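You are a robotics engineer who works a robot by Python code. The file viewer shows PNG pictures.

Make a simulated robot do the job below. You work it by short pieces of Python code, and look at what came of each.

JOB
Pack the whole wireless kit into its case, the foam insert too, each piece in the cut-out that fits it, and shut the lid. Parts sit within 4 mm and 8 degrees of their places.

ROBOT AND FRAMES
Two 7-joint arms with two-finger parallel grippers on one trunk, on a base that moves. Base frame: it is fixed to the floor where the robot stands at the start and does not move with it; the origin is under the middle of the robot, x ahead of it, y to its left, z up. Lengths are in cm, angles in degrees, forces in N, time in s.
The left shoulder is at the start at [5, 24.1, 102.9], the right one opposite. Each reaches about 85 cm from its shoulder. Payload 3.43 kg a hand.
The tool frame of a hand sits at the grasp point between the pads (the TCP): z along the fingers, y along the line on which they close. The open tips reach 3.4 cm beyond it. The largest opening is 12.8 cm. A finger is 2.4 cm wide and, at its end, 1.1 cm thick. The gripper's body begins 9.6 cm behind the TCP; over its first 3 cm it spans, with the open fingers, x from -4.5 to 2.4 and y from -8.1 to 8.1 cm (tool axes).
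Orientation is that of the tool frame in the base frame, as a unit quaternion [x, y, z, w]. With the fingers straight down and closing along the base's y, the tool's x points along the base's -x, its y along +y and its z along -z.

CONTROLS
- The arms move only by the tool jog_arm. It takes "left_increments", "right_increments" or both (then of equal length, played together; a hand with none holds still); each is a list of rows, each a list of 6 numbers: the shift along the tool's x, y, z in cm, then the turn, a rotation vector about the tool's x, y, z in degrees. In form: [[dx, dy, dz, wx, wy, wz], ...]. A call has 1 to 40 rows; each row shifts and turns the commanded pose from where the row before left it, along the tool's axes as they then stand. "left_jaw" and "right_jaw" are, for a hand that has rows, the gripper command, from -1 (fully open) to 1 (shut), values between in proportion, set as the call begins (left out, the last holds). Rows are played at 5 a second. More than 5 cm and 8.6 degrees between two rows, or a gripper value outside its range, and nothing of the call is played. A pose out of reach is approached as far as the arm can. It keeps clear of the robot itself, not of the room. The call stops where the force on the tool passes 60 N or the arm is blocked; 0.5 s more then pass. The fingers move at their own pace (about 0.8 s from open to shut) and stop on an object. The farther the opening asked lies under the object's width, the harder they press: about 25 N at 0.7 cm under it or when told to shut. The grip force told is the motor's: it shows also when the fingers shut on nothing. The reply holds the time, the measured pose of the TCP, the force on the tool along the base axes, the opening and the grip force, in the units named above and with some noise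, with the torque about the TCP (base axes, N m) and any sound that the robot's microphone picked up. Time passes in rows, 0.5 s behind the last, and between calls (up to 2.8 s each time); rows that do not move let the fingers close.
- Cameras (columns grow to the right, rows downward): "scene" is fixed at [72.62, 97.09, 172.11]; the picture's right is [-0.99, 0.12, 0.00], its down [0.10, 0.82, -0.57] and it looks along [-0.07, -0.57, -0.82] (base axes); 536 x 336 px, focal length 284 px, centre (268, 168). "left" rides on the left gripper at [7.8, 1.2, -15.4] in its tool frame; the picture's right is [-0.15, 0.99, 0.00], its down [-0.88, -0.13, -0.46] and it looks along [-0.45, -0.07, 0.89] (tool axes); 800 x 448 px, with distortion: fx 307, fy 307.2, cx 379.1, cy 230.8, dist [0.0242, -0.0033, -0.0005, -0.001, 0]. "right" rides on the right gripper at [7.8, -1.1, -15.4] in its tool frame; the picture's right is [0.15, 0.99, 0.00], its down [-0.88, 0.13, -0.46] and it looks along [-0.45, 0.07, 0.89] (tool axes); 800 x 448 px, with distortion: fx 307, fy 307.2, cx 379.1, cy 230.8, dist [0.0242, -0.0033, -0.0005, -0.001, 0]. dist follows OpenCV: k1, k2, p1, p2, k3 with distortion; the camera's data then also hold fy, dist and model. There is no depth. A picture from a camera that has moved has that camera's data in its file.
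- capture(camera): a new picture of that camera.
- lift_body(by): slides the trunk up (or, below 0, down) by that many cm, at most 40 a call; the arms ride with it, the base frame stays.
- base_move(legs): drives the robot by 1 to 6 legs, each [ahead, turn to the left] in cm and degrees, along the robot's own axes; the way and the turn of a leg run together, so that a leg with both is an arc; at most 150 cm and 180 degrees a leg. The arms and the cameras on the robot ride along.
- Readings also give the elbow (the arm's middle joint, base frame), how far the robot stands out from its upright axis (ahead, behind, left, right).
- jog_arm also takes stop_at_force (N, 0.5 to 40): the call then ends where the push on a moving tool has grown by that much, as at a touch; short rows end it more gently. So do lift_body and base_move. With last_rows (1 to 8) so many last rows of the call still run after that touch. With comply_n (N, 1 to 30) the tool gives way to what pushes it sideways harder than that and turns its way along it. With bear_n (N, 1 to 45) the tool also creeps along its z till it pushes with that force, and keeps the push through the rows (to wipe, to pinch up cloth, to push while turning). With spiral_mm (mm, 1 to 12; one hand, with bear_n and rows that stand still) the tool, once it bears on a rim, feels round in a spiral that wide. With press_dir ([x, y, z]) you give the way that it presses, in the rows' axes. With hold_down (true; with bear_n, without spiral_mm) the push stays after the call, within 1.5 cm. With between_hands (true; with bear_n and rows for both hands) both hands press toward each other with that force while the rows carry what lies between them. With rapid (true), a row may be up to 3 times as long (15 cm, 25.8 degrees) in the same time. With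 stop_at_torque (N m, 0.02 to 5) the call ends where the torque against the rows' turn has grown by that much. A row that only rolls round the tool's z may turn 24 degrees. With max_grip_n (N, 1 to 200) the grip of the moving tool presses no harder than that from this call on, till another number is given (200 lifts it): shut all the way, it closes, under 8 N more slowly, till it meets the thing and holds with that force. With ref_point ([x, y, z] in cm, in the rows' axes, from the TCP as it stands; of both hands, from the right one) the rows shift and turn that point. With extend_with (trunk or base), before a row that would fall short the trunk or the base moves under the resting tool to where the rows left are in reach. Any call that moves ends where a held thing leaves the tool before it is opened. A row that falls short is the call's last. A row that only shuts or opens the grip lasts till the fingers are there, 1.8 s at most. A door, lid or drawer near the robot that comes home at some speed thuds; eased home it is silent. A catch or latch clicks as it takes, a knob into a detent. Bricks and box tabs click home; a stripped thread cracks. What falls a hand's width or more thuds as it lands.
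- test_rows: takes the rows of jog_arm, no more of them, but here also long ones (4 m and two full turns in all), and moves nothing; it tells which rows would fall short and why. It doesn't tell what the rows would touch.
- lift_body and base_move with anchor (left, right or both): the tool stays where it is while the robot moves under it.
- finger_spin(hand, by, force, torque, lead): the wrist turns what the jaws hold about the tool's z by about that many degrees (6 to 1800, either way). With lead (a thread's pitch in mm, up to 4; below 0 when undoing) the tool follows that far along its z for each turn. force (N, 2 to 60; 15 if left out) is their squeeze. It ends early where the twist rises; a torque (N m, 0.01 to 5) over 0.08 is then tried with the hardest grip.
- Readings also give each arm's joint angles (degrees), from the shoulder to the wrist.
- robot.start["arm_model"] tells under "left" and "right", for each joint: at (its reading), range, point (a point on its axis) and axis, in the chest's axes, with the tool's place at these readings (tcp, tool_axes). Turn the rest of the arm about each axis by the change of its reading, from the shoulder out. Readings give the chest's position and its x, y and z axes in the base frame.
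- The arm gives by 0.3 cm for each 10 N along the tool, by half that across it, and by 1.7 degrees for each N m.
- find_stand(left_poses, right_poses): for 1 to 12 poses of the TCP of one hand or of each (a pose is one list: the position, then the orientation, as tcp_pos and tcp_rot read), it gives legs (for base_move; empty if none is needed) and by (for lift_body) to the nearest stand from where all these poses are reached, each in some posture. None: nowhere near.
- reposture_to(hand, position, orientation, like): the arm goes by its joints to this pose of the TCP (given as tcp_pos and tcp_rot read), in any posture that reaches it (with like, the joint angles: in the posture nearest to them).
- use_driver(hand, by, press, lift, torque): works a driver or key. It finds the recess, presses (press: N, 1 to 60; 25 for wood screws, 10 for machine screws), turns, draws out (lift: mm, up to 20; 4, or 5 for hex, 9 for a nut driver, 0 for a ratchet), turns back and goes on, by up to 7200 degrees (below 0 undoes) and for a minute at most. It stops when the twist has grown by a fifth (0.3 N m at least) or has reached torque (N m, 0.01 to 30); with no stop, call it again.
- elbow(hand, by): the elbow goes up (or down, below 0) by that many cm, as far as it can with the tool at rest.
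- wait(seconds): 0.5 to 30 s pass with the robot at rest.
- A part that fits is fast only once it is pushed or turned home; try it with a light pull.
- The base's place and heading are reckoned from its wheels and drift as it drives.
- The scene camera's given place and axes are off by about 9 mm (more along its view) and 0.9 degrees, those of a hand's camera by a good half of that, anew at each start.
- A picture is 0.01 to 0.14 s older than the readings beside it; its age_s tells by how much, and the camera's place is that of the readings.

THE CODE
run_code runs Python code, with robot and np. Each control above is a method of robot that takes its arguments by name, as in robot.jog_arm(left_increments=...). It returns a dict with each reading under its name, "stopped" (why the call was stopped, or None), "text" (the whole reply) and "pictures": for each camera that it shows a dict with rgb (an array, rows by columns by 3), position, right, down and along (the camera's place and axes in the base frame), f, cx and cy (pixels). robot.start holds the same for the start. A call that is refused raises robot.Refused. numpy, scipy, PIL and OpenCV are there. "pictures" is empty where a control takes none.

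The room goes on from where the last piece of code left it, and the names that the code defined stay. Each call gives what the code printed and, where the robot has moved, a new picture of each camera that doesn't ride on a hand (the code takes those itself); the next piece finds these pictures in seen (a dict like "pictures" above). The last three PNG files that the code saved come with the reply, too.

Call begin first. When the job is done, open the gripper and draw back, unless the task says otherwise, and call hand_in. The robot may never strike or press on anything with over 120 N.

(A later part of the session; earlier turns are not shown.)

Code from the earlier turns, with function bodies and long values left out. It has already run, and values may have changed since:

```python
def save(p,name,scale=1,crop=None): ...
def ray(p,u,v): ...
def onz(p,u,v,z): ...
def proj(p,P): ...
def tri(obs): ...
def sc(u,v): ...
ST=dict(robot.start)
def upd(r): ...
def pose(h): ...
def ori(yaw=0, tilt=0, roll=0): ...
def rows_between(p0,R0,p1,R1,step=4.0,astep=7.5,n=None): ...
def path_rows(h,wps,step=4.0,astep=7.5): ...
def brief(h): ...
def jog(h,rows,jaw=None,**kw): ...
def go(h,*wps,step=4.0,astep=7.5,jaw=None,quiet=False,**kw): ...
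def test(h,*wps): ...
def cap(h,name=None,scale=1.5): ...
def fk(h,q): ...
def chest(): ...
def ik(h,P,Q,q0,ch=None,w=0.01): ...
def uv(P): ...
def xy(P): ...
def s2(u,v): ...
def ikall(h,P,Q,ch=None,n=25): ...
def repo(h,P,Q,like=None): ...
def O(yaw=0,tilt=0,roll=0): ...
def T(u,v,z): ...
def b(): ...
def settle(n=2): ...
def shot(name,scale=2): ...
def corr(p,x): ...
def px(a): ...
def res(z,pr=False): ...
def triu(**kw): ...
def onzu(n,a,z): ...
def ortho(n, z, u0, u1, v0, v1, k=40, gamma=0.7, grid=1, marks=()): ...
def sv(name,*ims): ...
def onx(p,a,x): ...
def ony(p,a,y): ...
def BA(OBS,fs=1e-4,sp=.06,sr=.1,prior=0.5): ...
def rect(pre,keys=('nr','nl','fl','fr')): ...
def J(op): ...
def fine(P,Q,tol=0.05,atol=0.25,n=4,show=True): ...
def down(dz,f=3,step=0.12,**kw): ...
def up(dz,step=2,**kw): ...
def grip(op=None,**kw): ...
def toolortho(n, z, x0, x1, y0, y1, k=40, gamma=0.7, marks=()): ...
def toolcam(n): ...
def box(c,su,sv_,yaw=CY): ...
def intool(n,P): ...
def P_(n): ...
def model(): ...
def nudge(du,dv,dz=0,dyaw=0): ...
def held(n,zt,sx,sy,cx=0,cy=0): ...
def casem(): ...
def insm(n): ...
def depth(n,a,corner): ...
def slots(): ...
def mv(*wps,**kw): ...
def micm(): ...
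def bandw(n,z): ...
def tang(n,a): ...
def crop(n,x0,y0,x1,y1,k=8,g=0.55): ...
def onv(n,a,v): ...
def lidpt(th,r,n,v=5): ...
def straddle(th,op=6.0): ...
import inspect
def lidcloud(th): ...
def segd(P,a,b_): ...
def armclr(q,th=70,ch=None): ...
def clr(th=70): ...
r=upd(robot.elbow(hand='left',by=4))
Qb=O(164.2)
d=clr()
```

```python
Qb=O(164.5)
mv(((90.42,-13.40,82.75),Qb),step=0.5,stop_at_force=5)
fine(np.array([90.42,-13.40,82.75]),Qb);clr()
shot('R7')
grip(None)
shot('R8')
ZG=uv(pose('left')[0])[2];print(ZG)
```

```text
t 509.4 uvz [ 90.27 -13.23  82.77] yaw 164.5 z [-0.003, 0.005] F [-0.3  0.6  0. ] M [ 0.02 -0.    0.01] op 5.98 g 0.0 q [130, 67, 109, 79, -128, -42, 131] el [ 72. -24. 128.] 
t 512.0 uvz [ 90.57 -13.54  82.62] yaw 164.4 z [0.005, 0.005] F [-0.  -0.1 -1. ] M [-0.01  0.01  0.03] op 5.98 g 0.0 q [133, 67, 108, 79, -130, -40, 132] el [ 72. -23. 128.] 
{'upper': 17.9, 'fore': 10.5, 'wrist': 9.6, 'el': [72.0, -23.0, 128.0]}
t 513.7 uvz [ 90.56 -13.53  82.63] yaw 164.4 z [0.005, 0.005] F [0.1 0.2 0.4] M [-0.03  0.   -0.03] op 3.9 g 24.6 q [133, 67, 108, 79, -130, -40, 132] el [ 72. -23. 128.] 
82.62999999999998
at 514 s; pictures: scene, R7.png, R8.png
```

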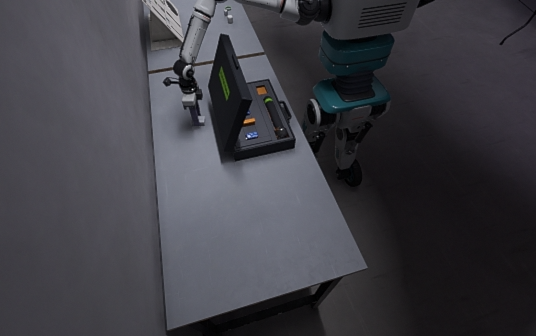

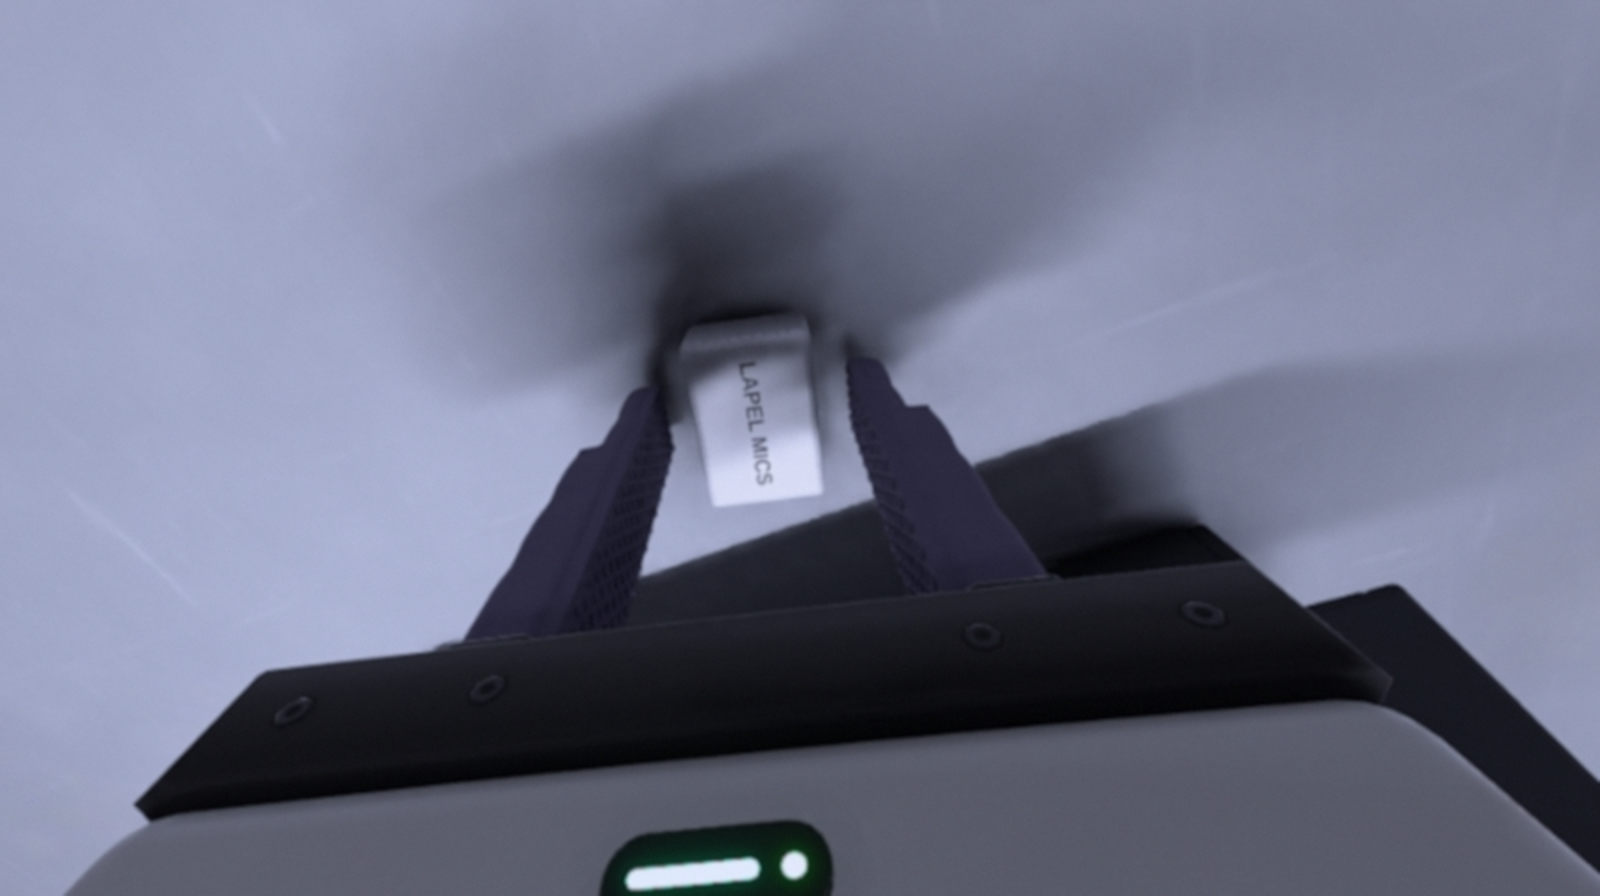

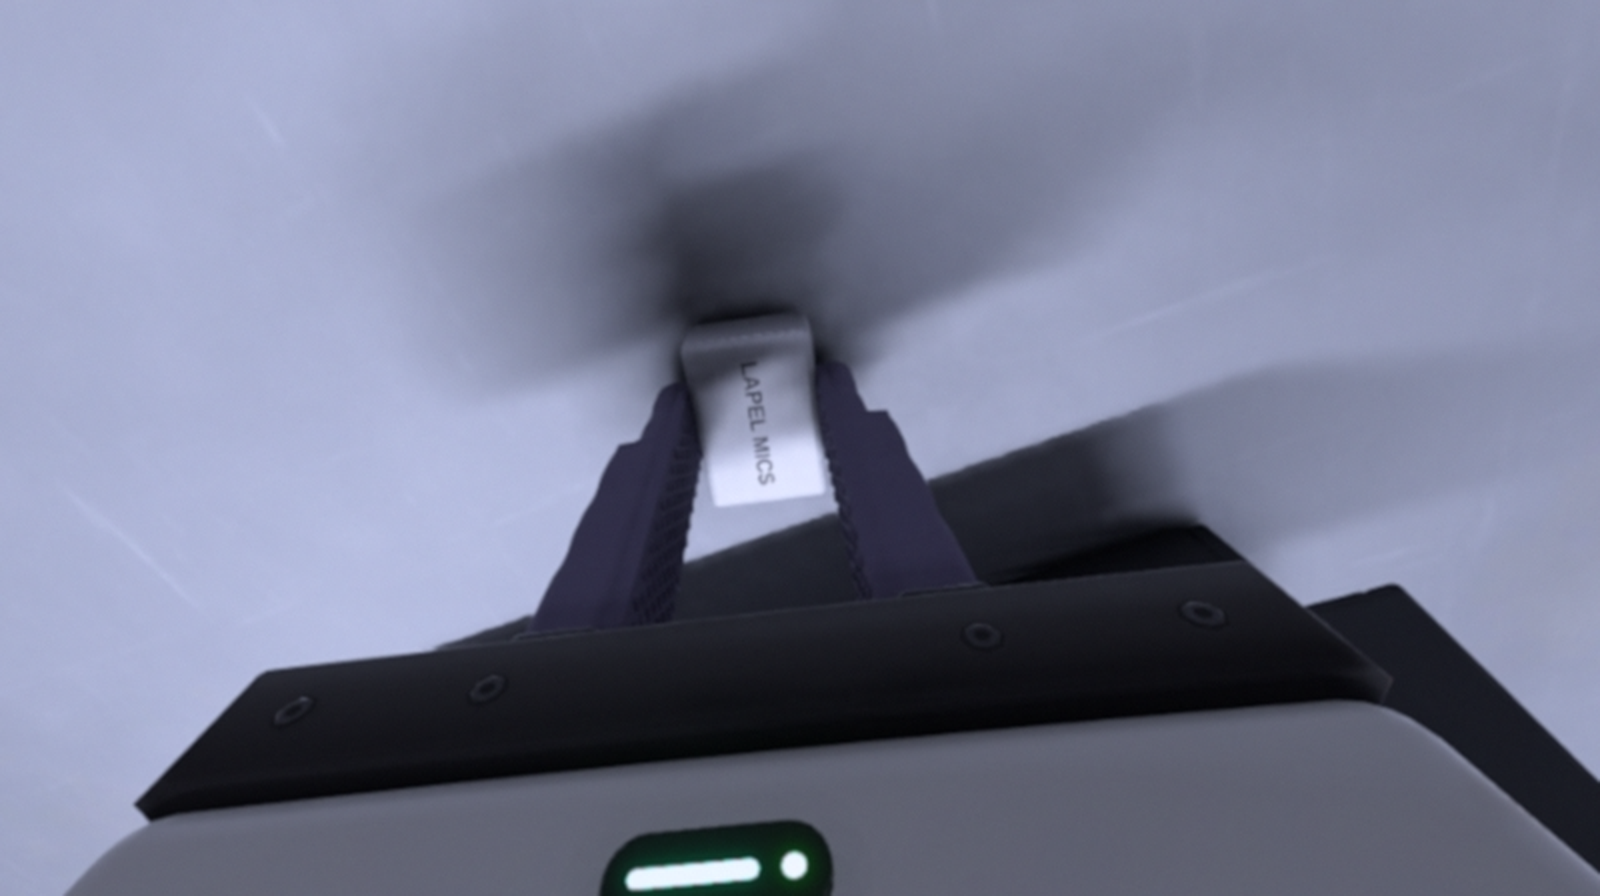

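```python
up(2,step=0.5);up(6,step=1.2);clr()
shot('R9')
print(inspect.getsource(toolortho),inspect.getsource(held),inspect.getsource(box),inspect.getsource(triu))
sv('o',toolortho('R8',2.6,-4.5,4.5,-3.5,3.5,k=80),toolortho('R9',2.6,-4.5,4.5,-3.5,3.5,k=80))
print(triu(R3=(746,298),R4=(724,354),R5=(717,382),R6=(718,453),R7=(715,507)))
print(triu(R3=(783,281),R4=(787,347),R5=(788,375),R6=(812,441),R7=(823,492)))
```

```text
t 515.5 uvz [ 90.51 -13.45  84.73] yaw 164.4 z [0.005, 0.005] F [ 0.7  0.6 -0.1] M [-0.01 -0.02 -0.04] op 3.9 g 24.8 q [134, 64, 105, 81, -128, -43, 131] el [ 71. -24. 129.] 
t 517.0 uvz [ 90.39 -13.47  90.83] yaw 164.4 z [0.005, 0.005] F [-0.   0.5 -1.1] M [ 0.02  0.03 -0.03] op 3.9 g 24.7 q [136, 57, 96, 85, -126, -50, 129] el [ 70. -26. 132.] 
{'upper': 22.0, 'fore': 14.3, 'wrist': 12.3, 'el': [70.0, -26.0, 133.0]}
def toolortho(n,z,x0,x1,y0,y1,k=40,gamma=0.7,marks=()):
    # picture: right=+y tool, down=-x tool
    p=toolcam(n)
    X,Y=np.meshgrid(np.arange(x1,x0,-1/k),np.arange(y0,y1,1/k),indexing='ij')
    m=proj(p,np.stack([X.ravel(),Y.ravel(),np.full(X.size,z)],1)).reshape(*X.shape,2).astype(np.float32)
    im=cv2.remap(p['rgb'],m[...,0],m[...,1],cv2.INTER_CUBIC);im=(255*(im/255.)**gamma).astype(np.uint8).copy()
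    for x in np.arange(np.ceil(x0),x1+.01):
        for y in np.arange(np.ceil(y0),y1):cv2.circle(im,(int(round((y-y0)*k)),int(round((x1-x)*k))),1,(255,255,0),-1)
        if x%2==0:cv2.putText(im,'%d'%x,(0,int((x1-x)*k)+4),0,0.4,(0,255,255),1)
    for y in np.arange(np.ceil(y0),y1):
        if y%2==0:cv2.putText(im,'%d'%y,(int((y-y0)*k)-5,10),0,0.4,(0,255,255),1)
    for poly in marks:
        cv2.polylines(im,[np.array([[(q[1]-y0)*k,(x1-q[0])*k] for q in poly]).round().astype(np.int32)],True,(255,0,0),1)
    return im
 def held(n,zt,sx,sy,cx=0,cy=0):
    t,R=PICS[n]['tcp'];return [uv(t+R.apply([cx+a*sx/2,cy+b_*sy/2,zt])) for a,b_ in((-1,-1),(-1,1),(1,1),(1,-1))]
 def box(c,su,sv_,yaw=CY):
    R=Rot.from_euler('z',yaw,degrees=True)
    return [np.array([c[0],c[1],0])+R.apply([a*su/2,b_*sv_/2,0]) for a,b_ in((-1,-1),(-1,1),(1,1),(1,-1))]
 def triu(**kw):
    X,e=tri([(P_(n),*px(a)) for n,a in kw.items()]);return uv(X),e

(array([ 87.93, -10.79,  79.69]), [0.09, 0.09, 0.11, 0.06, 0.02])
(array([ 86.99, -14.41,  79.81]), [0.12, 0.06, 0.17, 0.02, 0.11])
at 518 s; pictures: scene, R9.png, o.png
```

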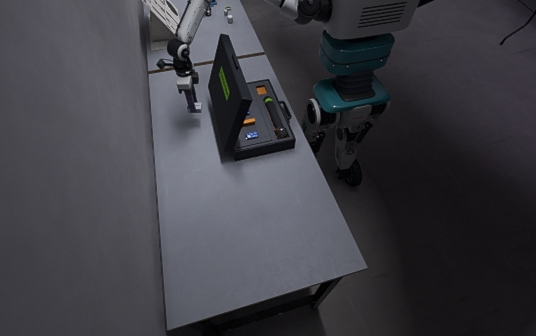

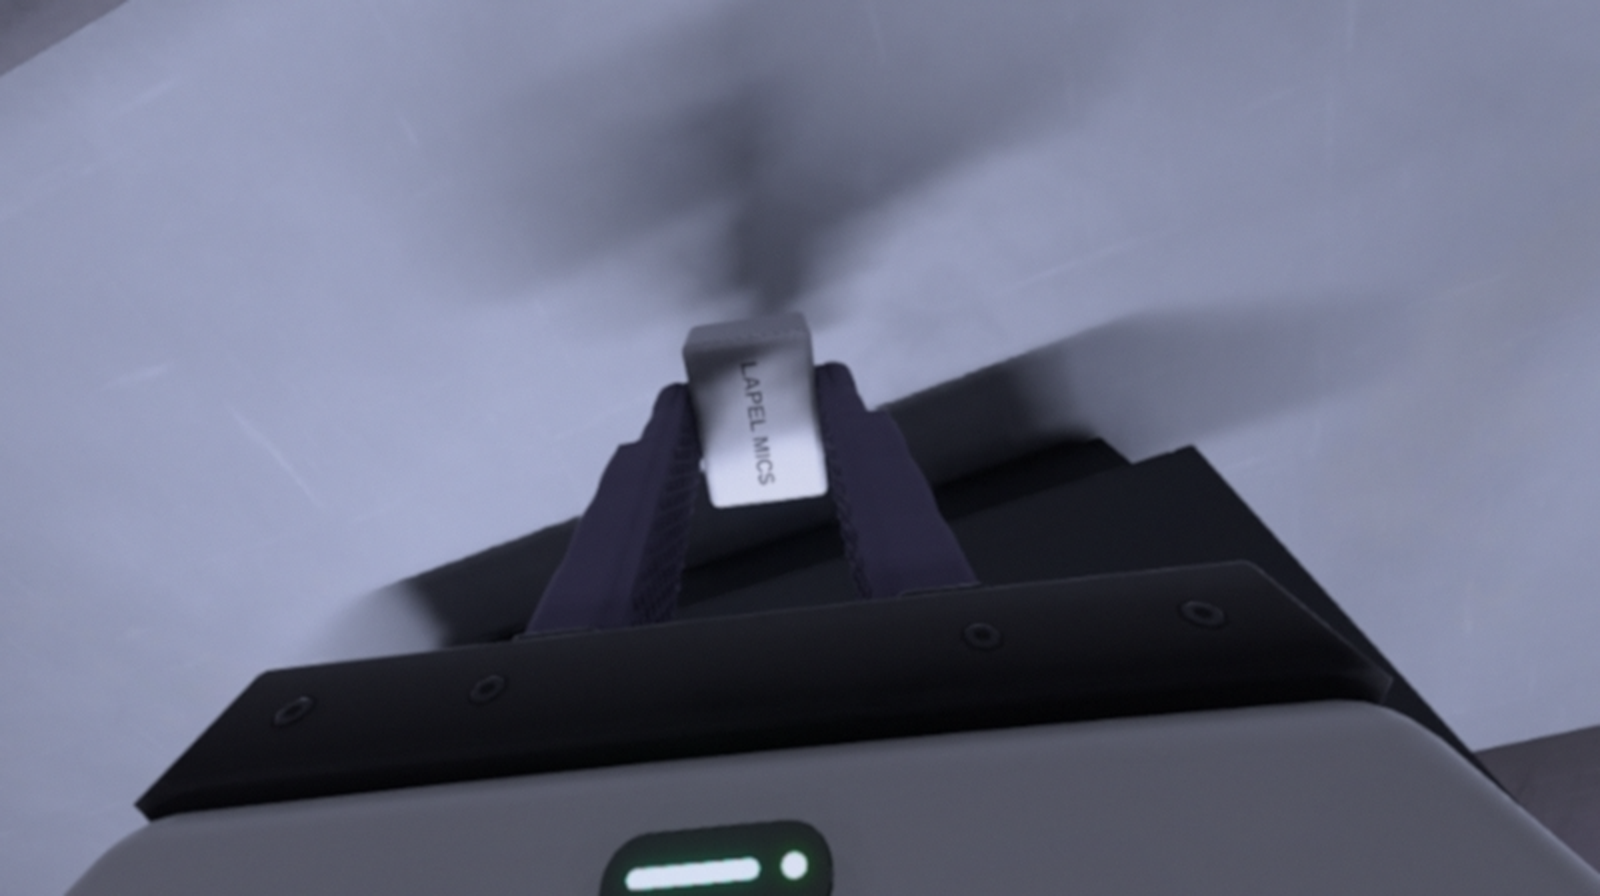

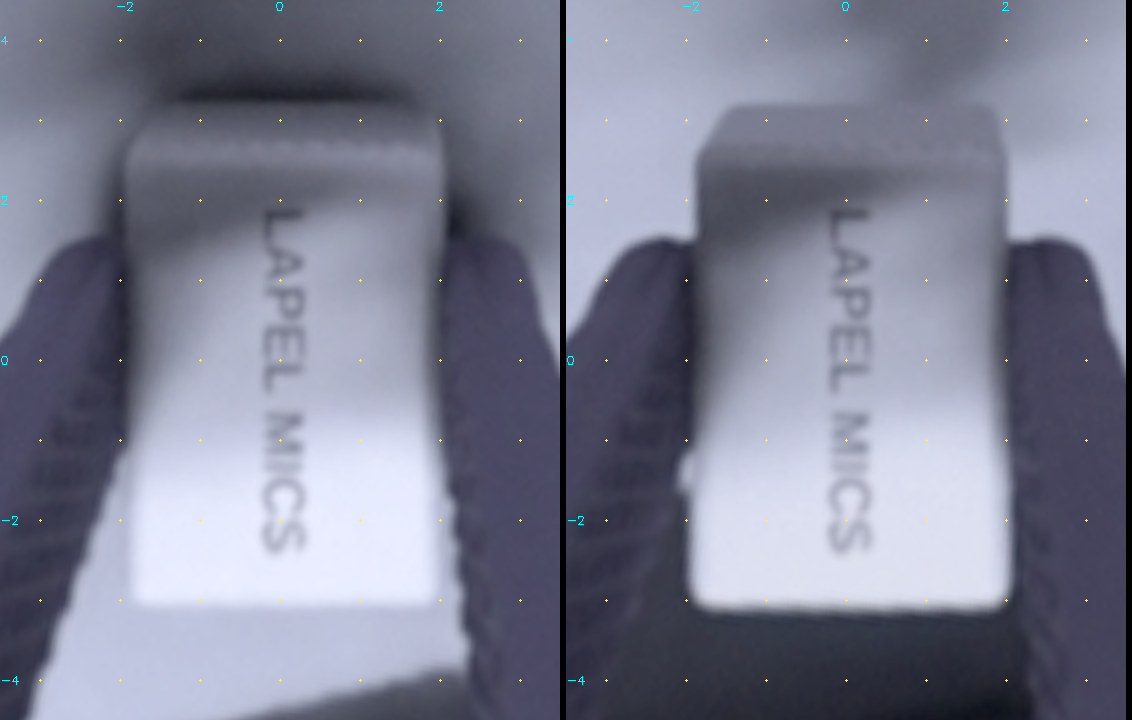

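```python
mv(((90.3,-13.5,105),O(160)),((88,-14,121),O(120)),step=2,astep=6);clr()
r=upd(robot.base_move(legs=[[-25,0]]));print(r['stopped']);b();clr()
c,C=chest();print(uv(c))
Qp=O(88.5)
print(test('left',(T(75,-10,121),Qp),(T(58,-20,121),Qp),(T(58,-20,105),Qp),(T(58.66,-20,87),Qp)))
```

```text
t 521.5 uvz [ 88.06 -13.66 120.69] yaw 120.2 z [-0.001, -0.002] F [-0.7  0.2  0.3] M [0.03 0.02 0.  ] op 3.9 g 24.4 q [147, 34, 62, 77, -135, -90, 90] el [ 62. -28. 143.] 
{'upper': 28.9, 'fore': 33.3, 'wrist': 24.9, 'el': [62.0, -28.0, 143.0]}
None
t 523.8 uvz [ 88.87  11.44 120.84] yaw 120.5 z [-0.002, 0.001] F [-0.1  0.7 -0.5] M [-0.03 -0.05  0.01] op 3.9 g 25.3 q [147, 34, 62, 76, -135, -90, 90] el [ 63.  -3. 143.] 
{'upper': 28.8, 'fore': 32.6, 'wrist': 24.9, 'el': [62.0, -3.0, 143.0]}
[ 20.01  16.48 121.5 ]
left hand would fall short: row 2, 3, 4 (row 2: the arm would meet the robot's body; short by 4.6 cm and 0.0 degrees; another posture of the arm reaches the last pose; with extend_with the robot looks for a place from which the rows are in reach)
at 524 s; pictures: scene
```

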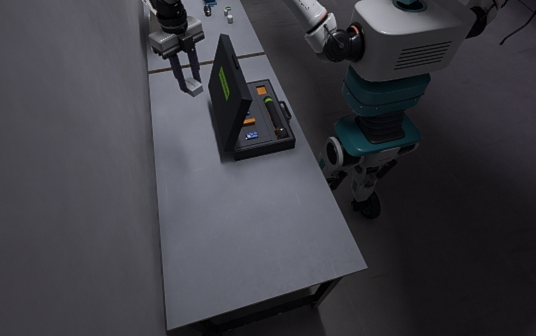

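```python
routes={
'a':[(75,-15,121),(63,-20,119),(61,-20,108),(60,-20,100),(58.66,-20,92),(58.66,-20,87)],
'b':[(75,-25,121),(63,-30,119),(61,-30,108),(60,-28,100),(58.66,-20,92),(58.66,-20,87)],
'c':[(75,-5,121),(63,-8,119),(61,-10,108),(60,-12,100),(58.66,-20,92),(58.66,-20,87)],
'd':[(75,5,121),(63,5,119),(61,0,108),(60,-12,100),(58.66,-20,92),(58.66,-20,87)]}
for k,R_ in routes.items(): print(k,test('left',*[(T(*p),Qp) for p in R_]))
for d in (-20,-10,0,8):
    ch=(c+C.apply([d,0,0]),C)
    S=ikall('left',T(58.66,-20,87.5),Qp,ch,n=80)
    S=[s for s in S if s[1][5]<0 and s[1][4]<0 and s[1][2]>0]
    print('d',d,len(S))
    S=sorted(S,key=lambda s:s[1][0])
    for m,q,el in S[::max(1,len(S)//5)]: print('  ',round(m),q.round(),armclr(q,70,ch))
```

```text
a every row is in reach
b every row is in reach
c left hand would fall short: row 4, 5, 6 (row 4: the arm would meet the robot's body; short by 7.3 cm and 0.0 degrees; another posture of the arm reaches the last pose; with extend_with the robot looks for a place from which the rows are in reach)
d left hand would fall short: row 4, 5, 6 (row 4: the arm would meet the robot's body; short by 11.5 cm and 0.0 degrees; another posture of the arm reaches the last pose; with extend_with the robot looks for a place from which the rows are in reach)
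d -20 10
   3 [  46.   12.   12.   65.   -1. -112.  163.] {'upper': 21.6, 'fore': 12.0, 'wrist': 11.8, 'el': [51.0, 8.0, 102.0]}
   4 [  47.    8.   19.   65.   -9. -111.  158.] {'upper': 23.3, 'fore': 12.0, 'wrist': 11.8, 'el': [49.0, 7.0, 102.0]}
   12 [  57.   -7.   49.   65.  -44. -103.  140.] {'upper': 28.9, 'fore': 12.0, 'wrist': 11.8, 'el': [41.0, 4.0, 106.0]}
   8 [ 78. -15.  89.  65. -80. -83. 130.] {'upper': 31.7, 'fore': 12.0, 'wrist': 11.8, 'el': [38.0, 1.0, 115.0]}
   8 [ 81. -15.  96.  65. -86. -79. 130.] {'upper': 31.9, 'fore': 12.0, 'wrist': 11.8, 'el': [38.0, 1.0, 117.0]}
d -10 9
   4 [  46.  -16.   51.   94.  -47. -111.  125.] {'upper': 30.0, 'fore': 12.0, 'wrist': 11.8, 'el': [37.0, -2.0, 102.0]}
   5 [  48.  -17.   53.   94.  -49. -110.  124.] {'upper': 30.2, 'fore': 12.0, 'wrist': 11.8, 'el': [36.0, -2.0, 102.0]}
   5 [  48.  -17.   53.   94.  -49. -110.  124.] {'upper': 30.2, 'fore': 12.0, 'wrist': 11.8, 'el': [36.0, -2.0, 102.0]}
   5 [  50.  -18.   55.   94.  -51. -108.  122.] {'upper': 30.3, 'fore': 12.0, 'wrist': 11.8, 'el': [36.0, -3.0, 103.0]}
   2 [  55.  -21.   63.   94.  -58. -103.  119.] {'upper': 30.6, 'fore': 12.0, 'wrist': 11.8, 'el': [34.0, -4.0, 105.0]}
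   2 [  55.  -21.   63.   94.  -58. -103.  119.] {'upper': 30.6, 'fore': 12.0, 'wrist': 11.8, 'el': [34.0, -4.0, 105.0]}
   2 [ 96. -21. 117.  94. -94. -65. 109.] {'upper': 30.9, 'fore': 12.0, 'wrist': 11.8, 'el': [34.0, -8.0, 124.0]}
   4 [100. -19. 123.  94. -99. -60. 110.] {'upper': 30.9, 'fore': 12.0, 'wrist': 11.8, 'el': [35.0, -9.0, 126.0]}
   6 [ 112.   -8.  141.   94. -118.  -44.  117.] {'upper': 30.9, 'fore': 12.0, 'wrist': 11.8, 'el': [40.0, -8.0, 132.0]}
d 0 4
   2 [104. -21. 126. 116. -89. -57.  89.] {'upper': 30.0, 'fore': 12.0, 'wrist': 11.8, 'el': [34.0, -18.0, 127.0]}
   3 [105. -20. 127. 116. -90. -56.  89.] {'upper': 30.0, 'fore': 12.0, 'wrist': 11.8, 'el': [34.0, -18.0, 128.0]}
   9 [113. -14. 135. 116. -96. -46.  89.] {'upper': 30.0, 'fore': 12.0, 'wrist': 11.8, 'el': [37.0, -18.0, 132.0]}
   6 [ 117.   -9.  141.  116. -101.  -39.   91.] {'upper': 30.0, 'fore': 12.0, 'wrist': 11.8, 'el': [40.0, -17.0, 134.0]}
d 8 6
   2 [101. -21. 124. 131. -78. -61.  71.] {'upper': 30.1, 'fore': 12.0, 'wrist': 11.8, 'el': [33.0, -26.0, 126.0]}
   2 [101. -21. 124. 131. -78. -61.  71.] {'upper': 30.1, 'fore': 12.0, 'wrist': 11.8, 'el': [33.0, -26.0, 126.0]}
   2 [101. -21. 124. 131. -78. -61.  71.] {'upper': 30.1, 'fore': 12.0, 'wrist': 11.8, 'el': [33.0, -26.0, 126.0]}
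   3 [102. -20. 125. 131. -78. -60.  70.] {'upper': 30.1, 'fore': 12.0, 'wrist': 11.8, 'el': [34.0, -26.0, 127.0]}
   6 [107. -17. 129. 131. -80. -53.  69.] {'upper': 30.1, 'fore': 12.0, 'wrist': 11.8, 'el': [35.0, -26.0, 129.0]}
   5 [121.  -3. 142. 131. -86. -33.  66.] {'upper': 30.1, 'fore': 12.0, 'wrist': 11.8, 'el': [43.0, -25.0, 136.0]}
at 524 s; pictures: scene
```

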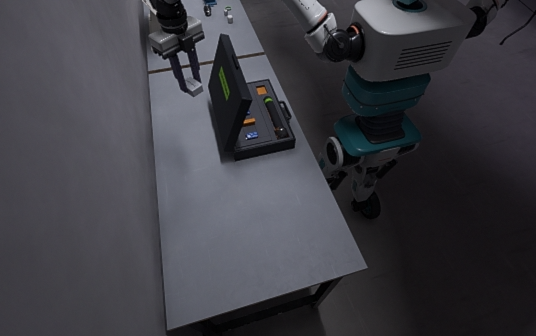

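```python
R_=[(75,-17,121),(63,-22,119),(60,-22,108),(58.8,-21,101),(58.66,-20,93)]
t=test('left',*[(T(*p),Qp) for p in R_+[(58.66,-20,87)]]);print(t)
if 'every' in t:
    mv(*[(p,Qp) for p in R_[:2]],step=2.5,astep=6);clr()
    mv(*[(p,Qp) for p in R_[2:4]],step=1.5);clr()
    mv((R_[4],Qp),step=1,stop_at_force=5);clr()
    shot('S1')
    sv('o',ortho('S1',83.6,52,66,-28,-12,k=60,marks=[box((58.66,-19.96),4.27,5.97)]))
```

```text
left hand would fall short: row 3, 4, 5, 6 (row 3: the arm would meet the robot's body; short by 9.5 cm and 0.0 degrees; another posture of the arm reaches the last pose; with extend_with the robot looks for a place from which the rows are in reach)
at 524 s; pictures: scene
```

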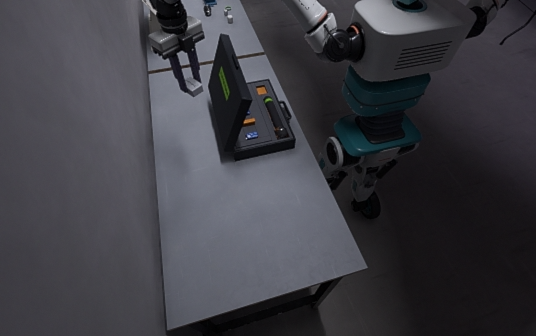

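```python
R_=[(77,-24,121),(65,-33,119),(62,-34,108),(60,-32,99),(59,-26,95),(58.66,-20,93)]
t=test('left',*[(T(*p),Qp) for p in R_+[(58.66,-20,87)]]);print(t)
if 'every' in t:
    mv(*[(p,Qp) for p in R_[:2]],step=2.5,astep=6);clr()
    print(test('left',*[(T(*p),Qp) for p in R_[2:]+[(58.66,-20,87)]]))
    mv(*[(p,Qp) for p in R_[2:4]],step=1.5);clr()
    print(test('left',*[(T(*p),Qp) for p in R_[4:]+[(58.66,-20,87)]]))
    shot('S0')
```

```text
every row is in reach
t 528.7 uvz [ 64.98 -33.17 119.15] yaw 88.6 z [-0.003, -0.003] F [ 0.1  0.7 -0.2] M [-0.01  0.02 -0.03] op 3.9 g 25.3 q [119, -8, 95, 67, -117, -100, 120] el [ 41. -16. 136.] 
{'upper': 30.1, 'fore': 34.1, 'wrist': 21.3, 'el': [41.0, -16.0, 137.0]}
every row is in reach
t 532.0 uvz [ 60.24 -31.81  98.62] yaw 88.6 z [0.007, -0.002] F [ 0.5 -0.8 -1.1] M [-0.01 -0.04  0.  ] op 3.9 g 24.6 q [109, -19, 114, 91, -108, -73, 114] el [ 35. -18. 130.] 
{'upper': 30.0, 'fore': 17.6, 'wrist': 11.4, 'el': [35.0, -18.0, 131.0]}
every row is in reach
at 533 s; pictures: scene, S0.png
```

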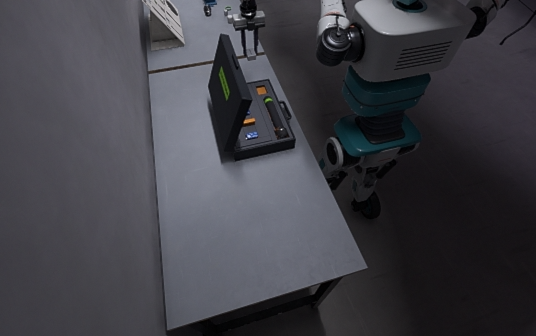

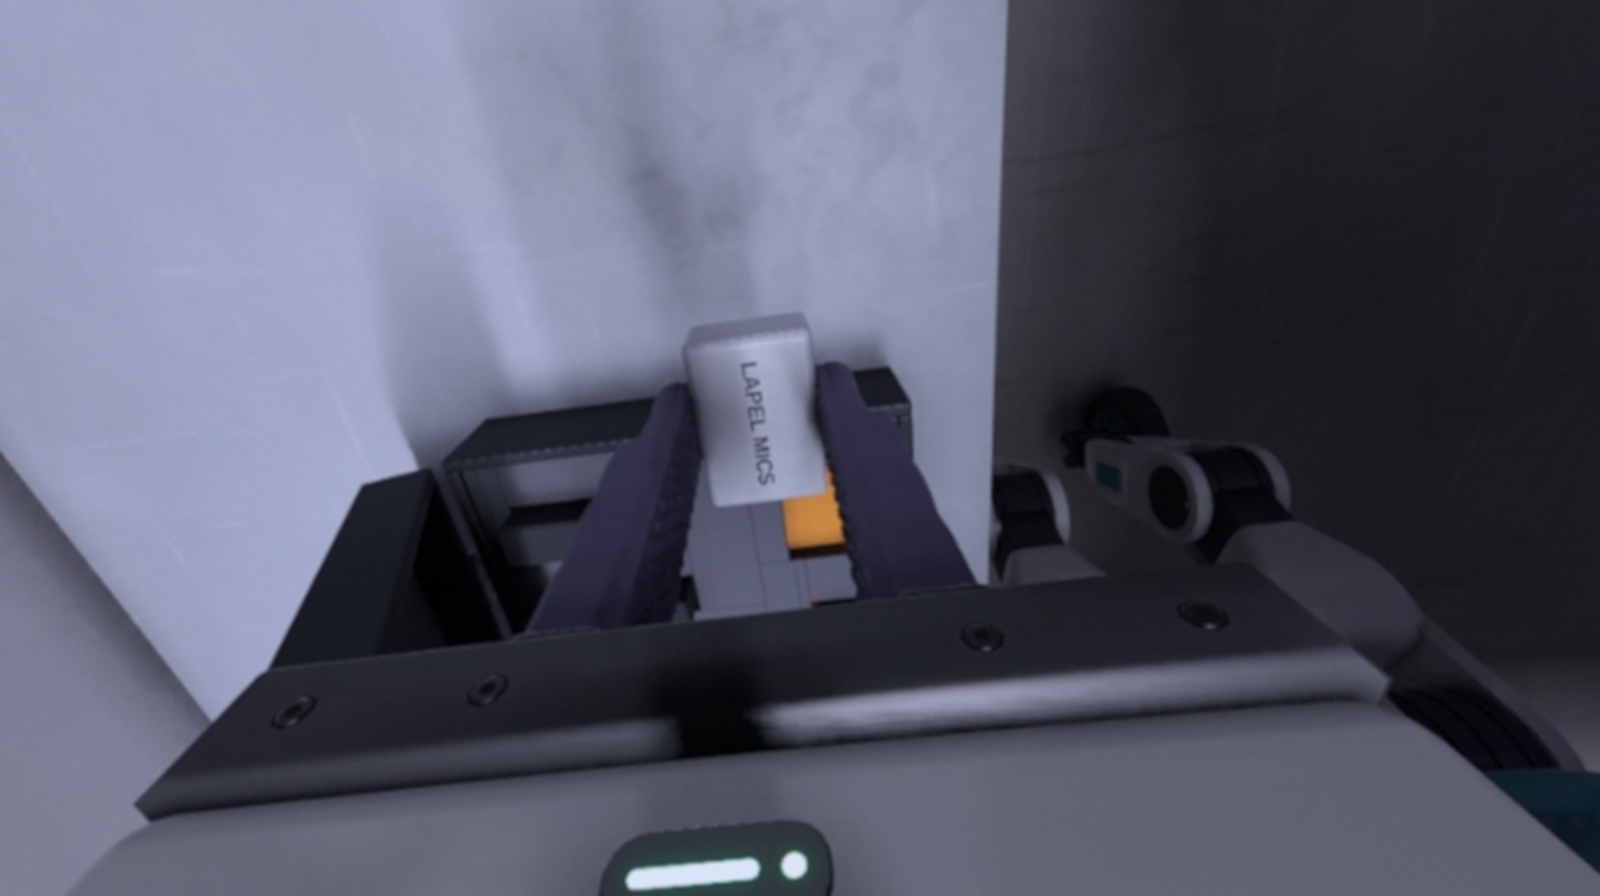

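```python
r=upd(robot.elbow(hand='left',by=4));b()
R_=[(59,-26,95),(58.66,-15.5,92.5)]
t=test('left',*[(T(*p),Qp) for p in R_+[(58.66,-20,90),(58.66,-20,87)]]);print(t)
if 'every' in t:
    mv(*[(p,Qp) for p in R_],step=1.2);clr()
    shot('S1')
    sv('o',ortho('S1',83.6,52,66,-28,-12,k=60,marks=[box((58.66,-19.96),4.27,5.97)]))
```

```text
t 533.3 uvz [ 60.28 -31.82  98.66] yaw 88.6 z [0.007, -0.002] F [-0.7 -0.5  0.1] M [-0.02  0.01 -0.02] op 3.9 g 25.0 q [117, -14, 125, 91, -119, -64, 118] el [ 37. -17. 134.] 
every row is in reach
t 536.8 uvz [ 58.58 -15.46  92.68] yaw 88.6 z [0.001, 0.006] F [ 0.3  0.2 -0.8] M [-0.02 -0.03 -0.02] op 3.9 g 25.7 q [124, -14, 134, 128, -101, -45, 85] el [ 37. -15. 137.] 
{'upper': 30.0, 'fore': 14.1, 'wrist': 12.0, 'el': [37.0, -15.0, 137.0]}
at 537 s; pictures: scene, S1.png, o.png
```

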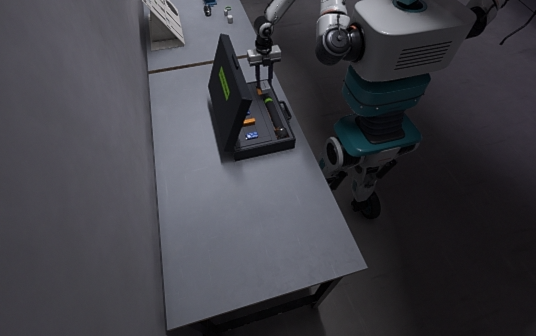

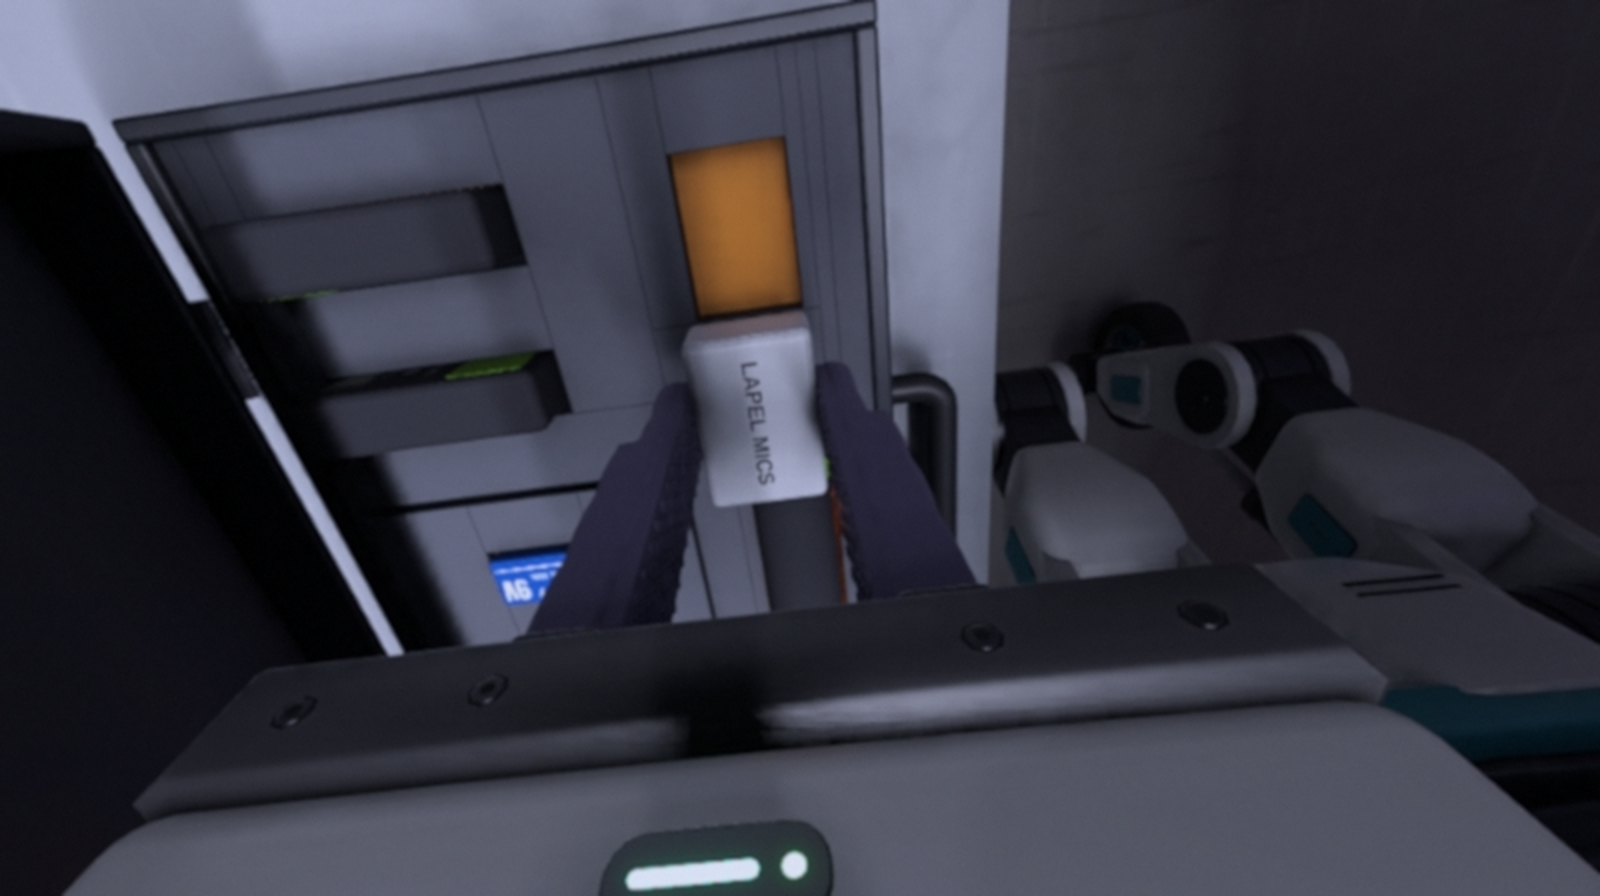

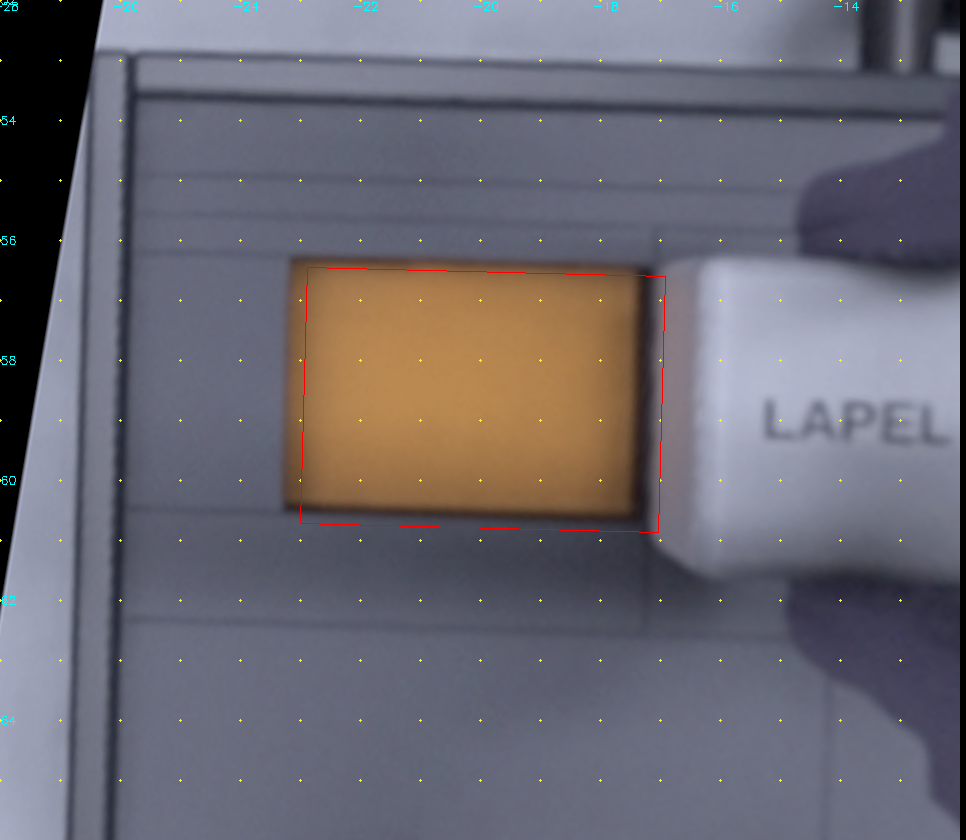

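```python
P=np.array([58.52,-20.48,89.1])
mv(((58.52,-20.48,91),Qp),(P,Qp),step=0.8,stop_at_force=5);fine(P,Qp)
shot('S2')
sv('o',ortho('S2',83.6,54,63,-25,-15,k=90,marks=[held('S2',4.98,5.75,3.95,-0.3,0.05),box((58.47,-20.18),4.25,6.03)]))
print(np.mean(held('S2',4.98,5.75,3.95,-0.3,0.05),0))
```

```text
t 540.6 uvz [ 58.66 -20.56  89.04] yaw 88.4 z [-0.003, -0.003] F [0.6 0.6 0. ] M [0.   0.   0.02] op 3.9 g 24.8 q [116, -13, 137, 116, -100, -45, 92] el [ 38. -17. 134.] 
t 543.0 uvz [ 58.35 -20.52  89.04] yaw 88.4 z [0.006, 0.002] F [-0.3  0.4 -0.5] M [-0.02 -0.01 -0.01] op 3.9 g 25.1 q [116, -14, 137, 116, -100, -44, 93] el [ 37. -17. 134.] 
[ 58.33 -20.21  84.07]
at 543 s; pictures: scene, S2.png, o.png
```

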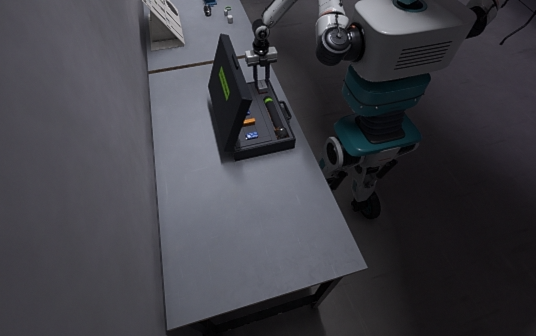

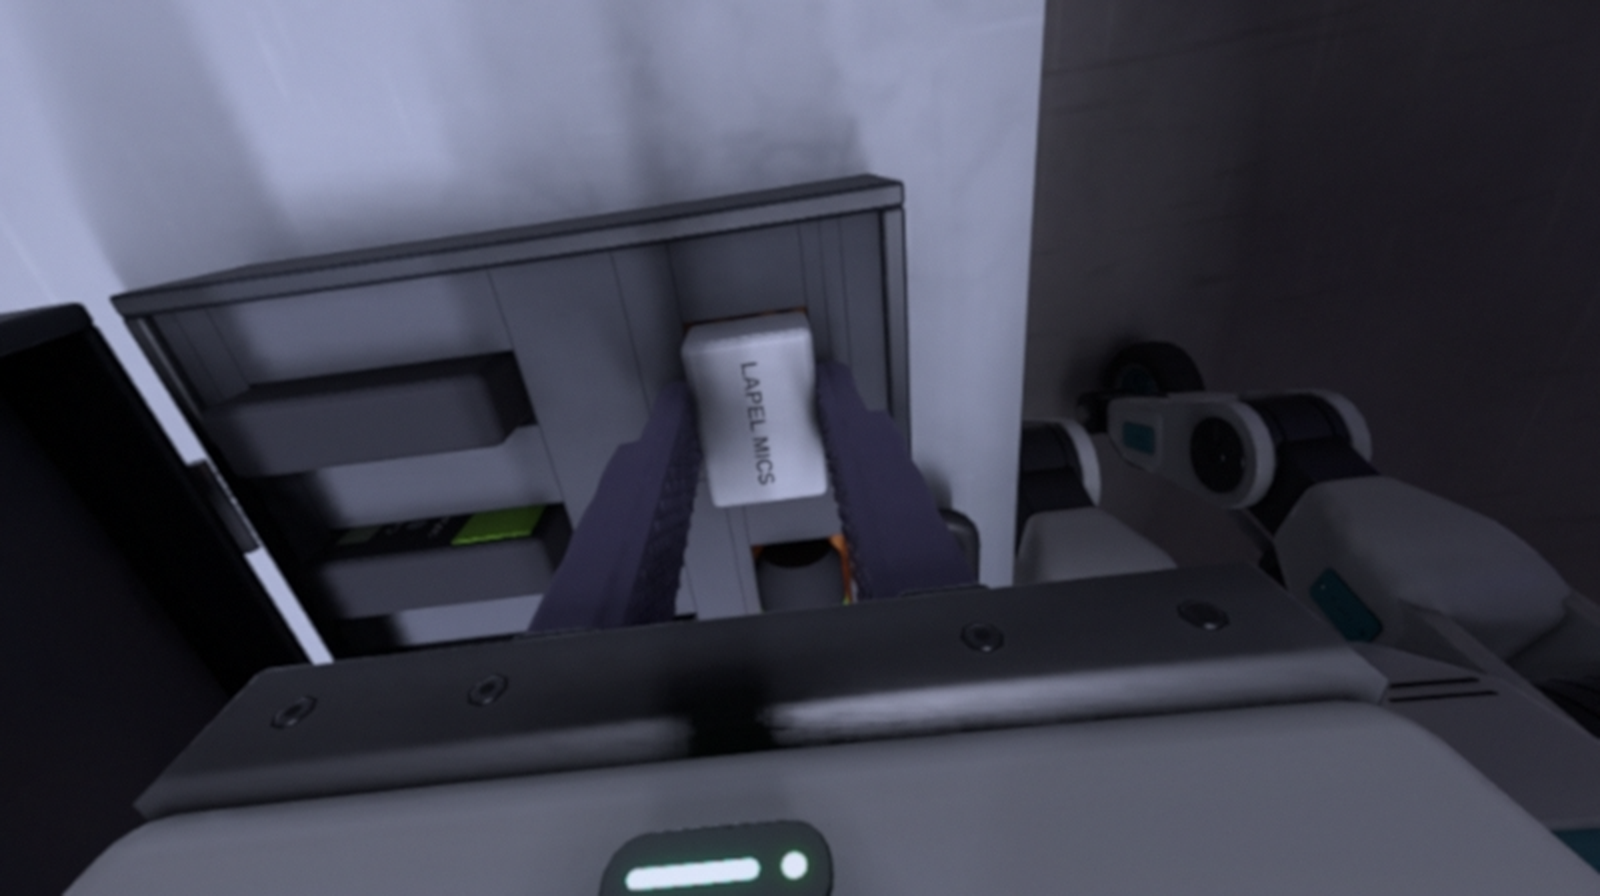

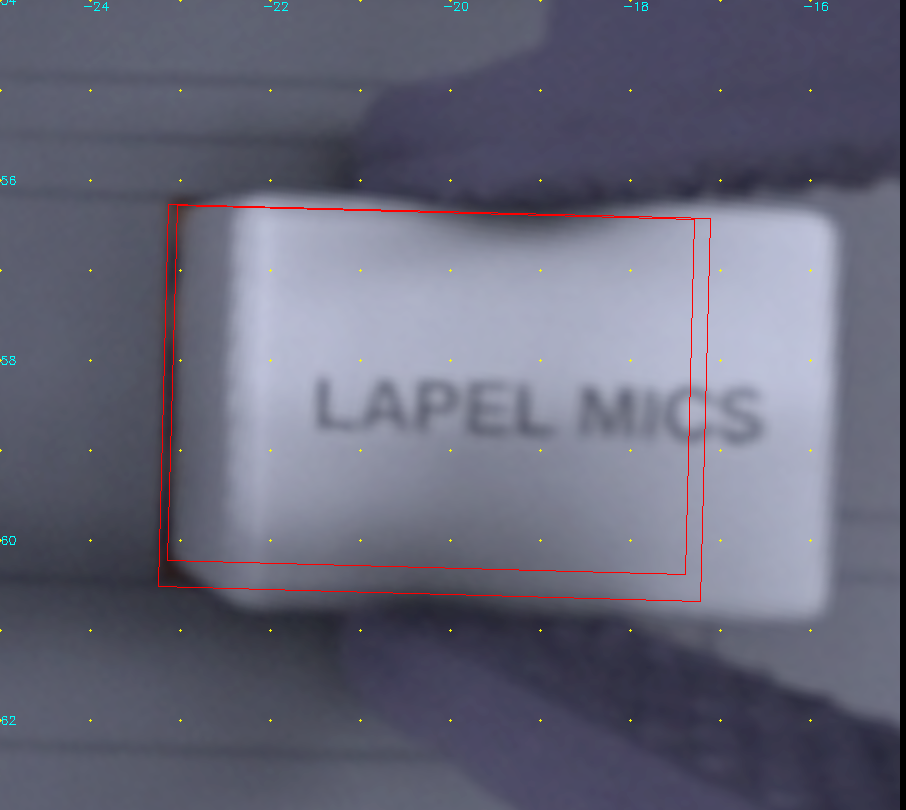

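```python
r=down(2.0,f=4);print(r['stopped'])
shot('S3')
sv('o',ortho('S3',83.6,54,63,-25,-15,k=90,marks=[held('S3',4.98,5.75,3.95,-0.3,0.05)]))
```

```text
STOPPED stopped in row 17 (left hand): the force on the tool changed by as much as was asked; the commanded pose now lies on the row's line, as far along as the tool got
t 547.3 uvz [ 58.43 -20.52  87.4 ] yaw 88.4 z [0.004, 0.001] F [-0.   0.6  0.5] M [ 0.02 -0.01 -0.01] op 3.9 g 25.4 q [114, -12, 138, 115, -98, -42, 91] el [ 38. -18. 133.] stopped in row 17 (left hand): the force on the tool changed by as much as was asked; the commanded pose now lies on the row's line, as far along as the tool got
stopped in row 17 (left hand): the force on the tool changed by as much as was asked; the commanded pose now lies on the row's line, as far along as the tool got
at 548 s; pictures: scene, S3.png, o.png
```

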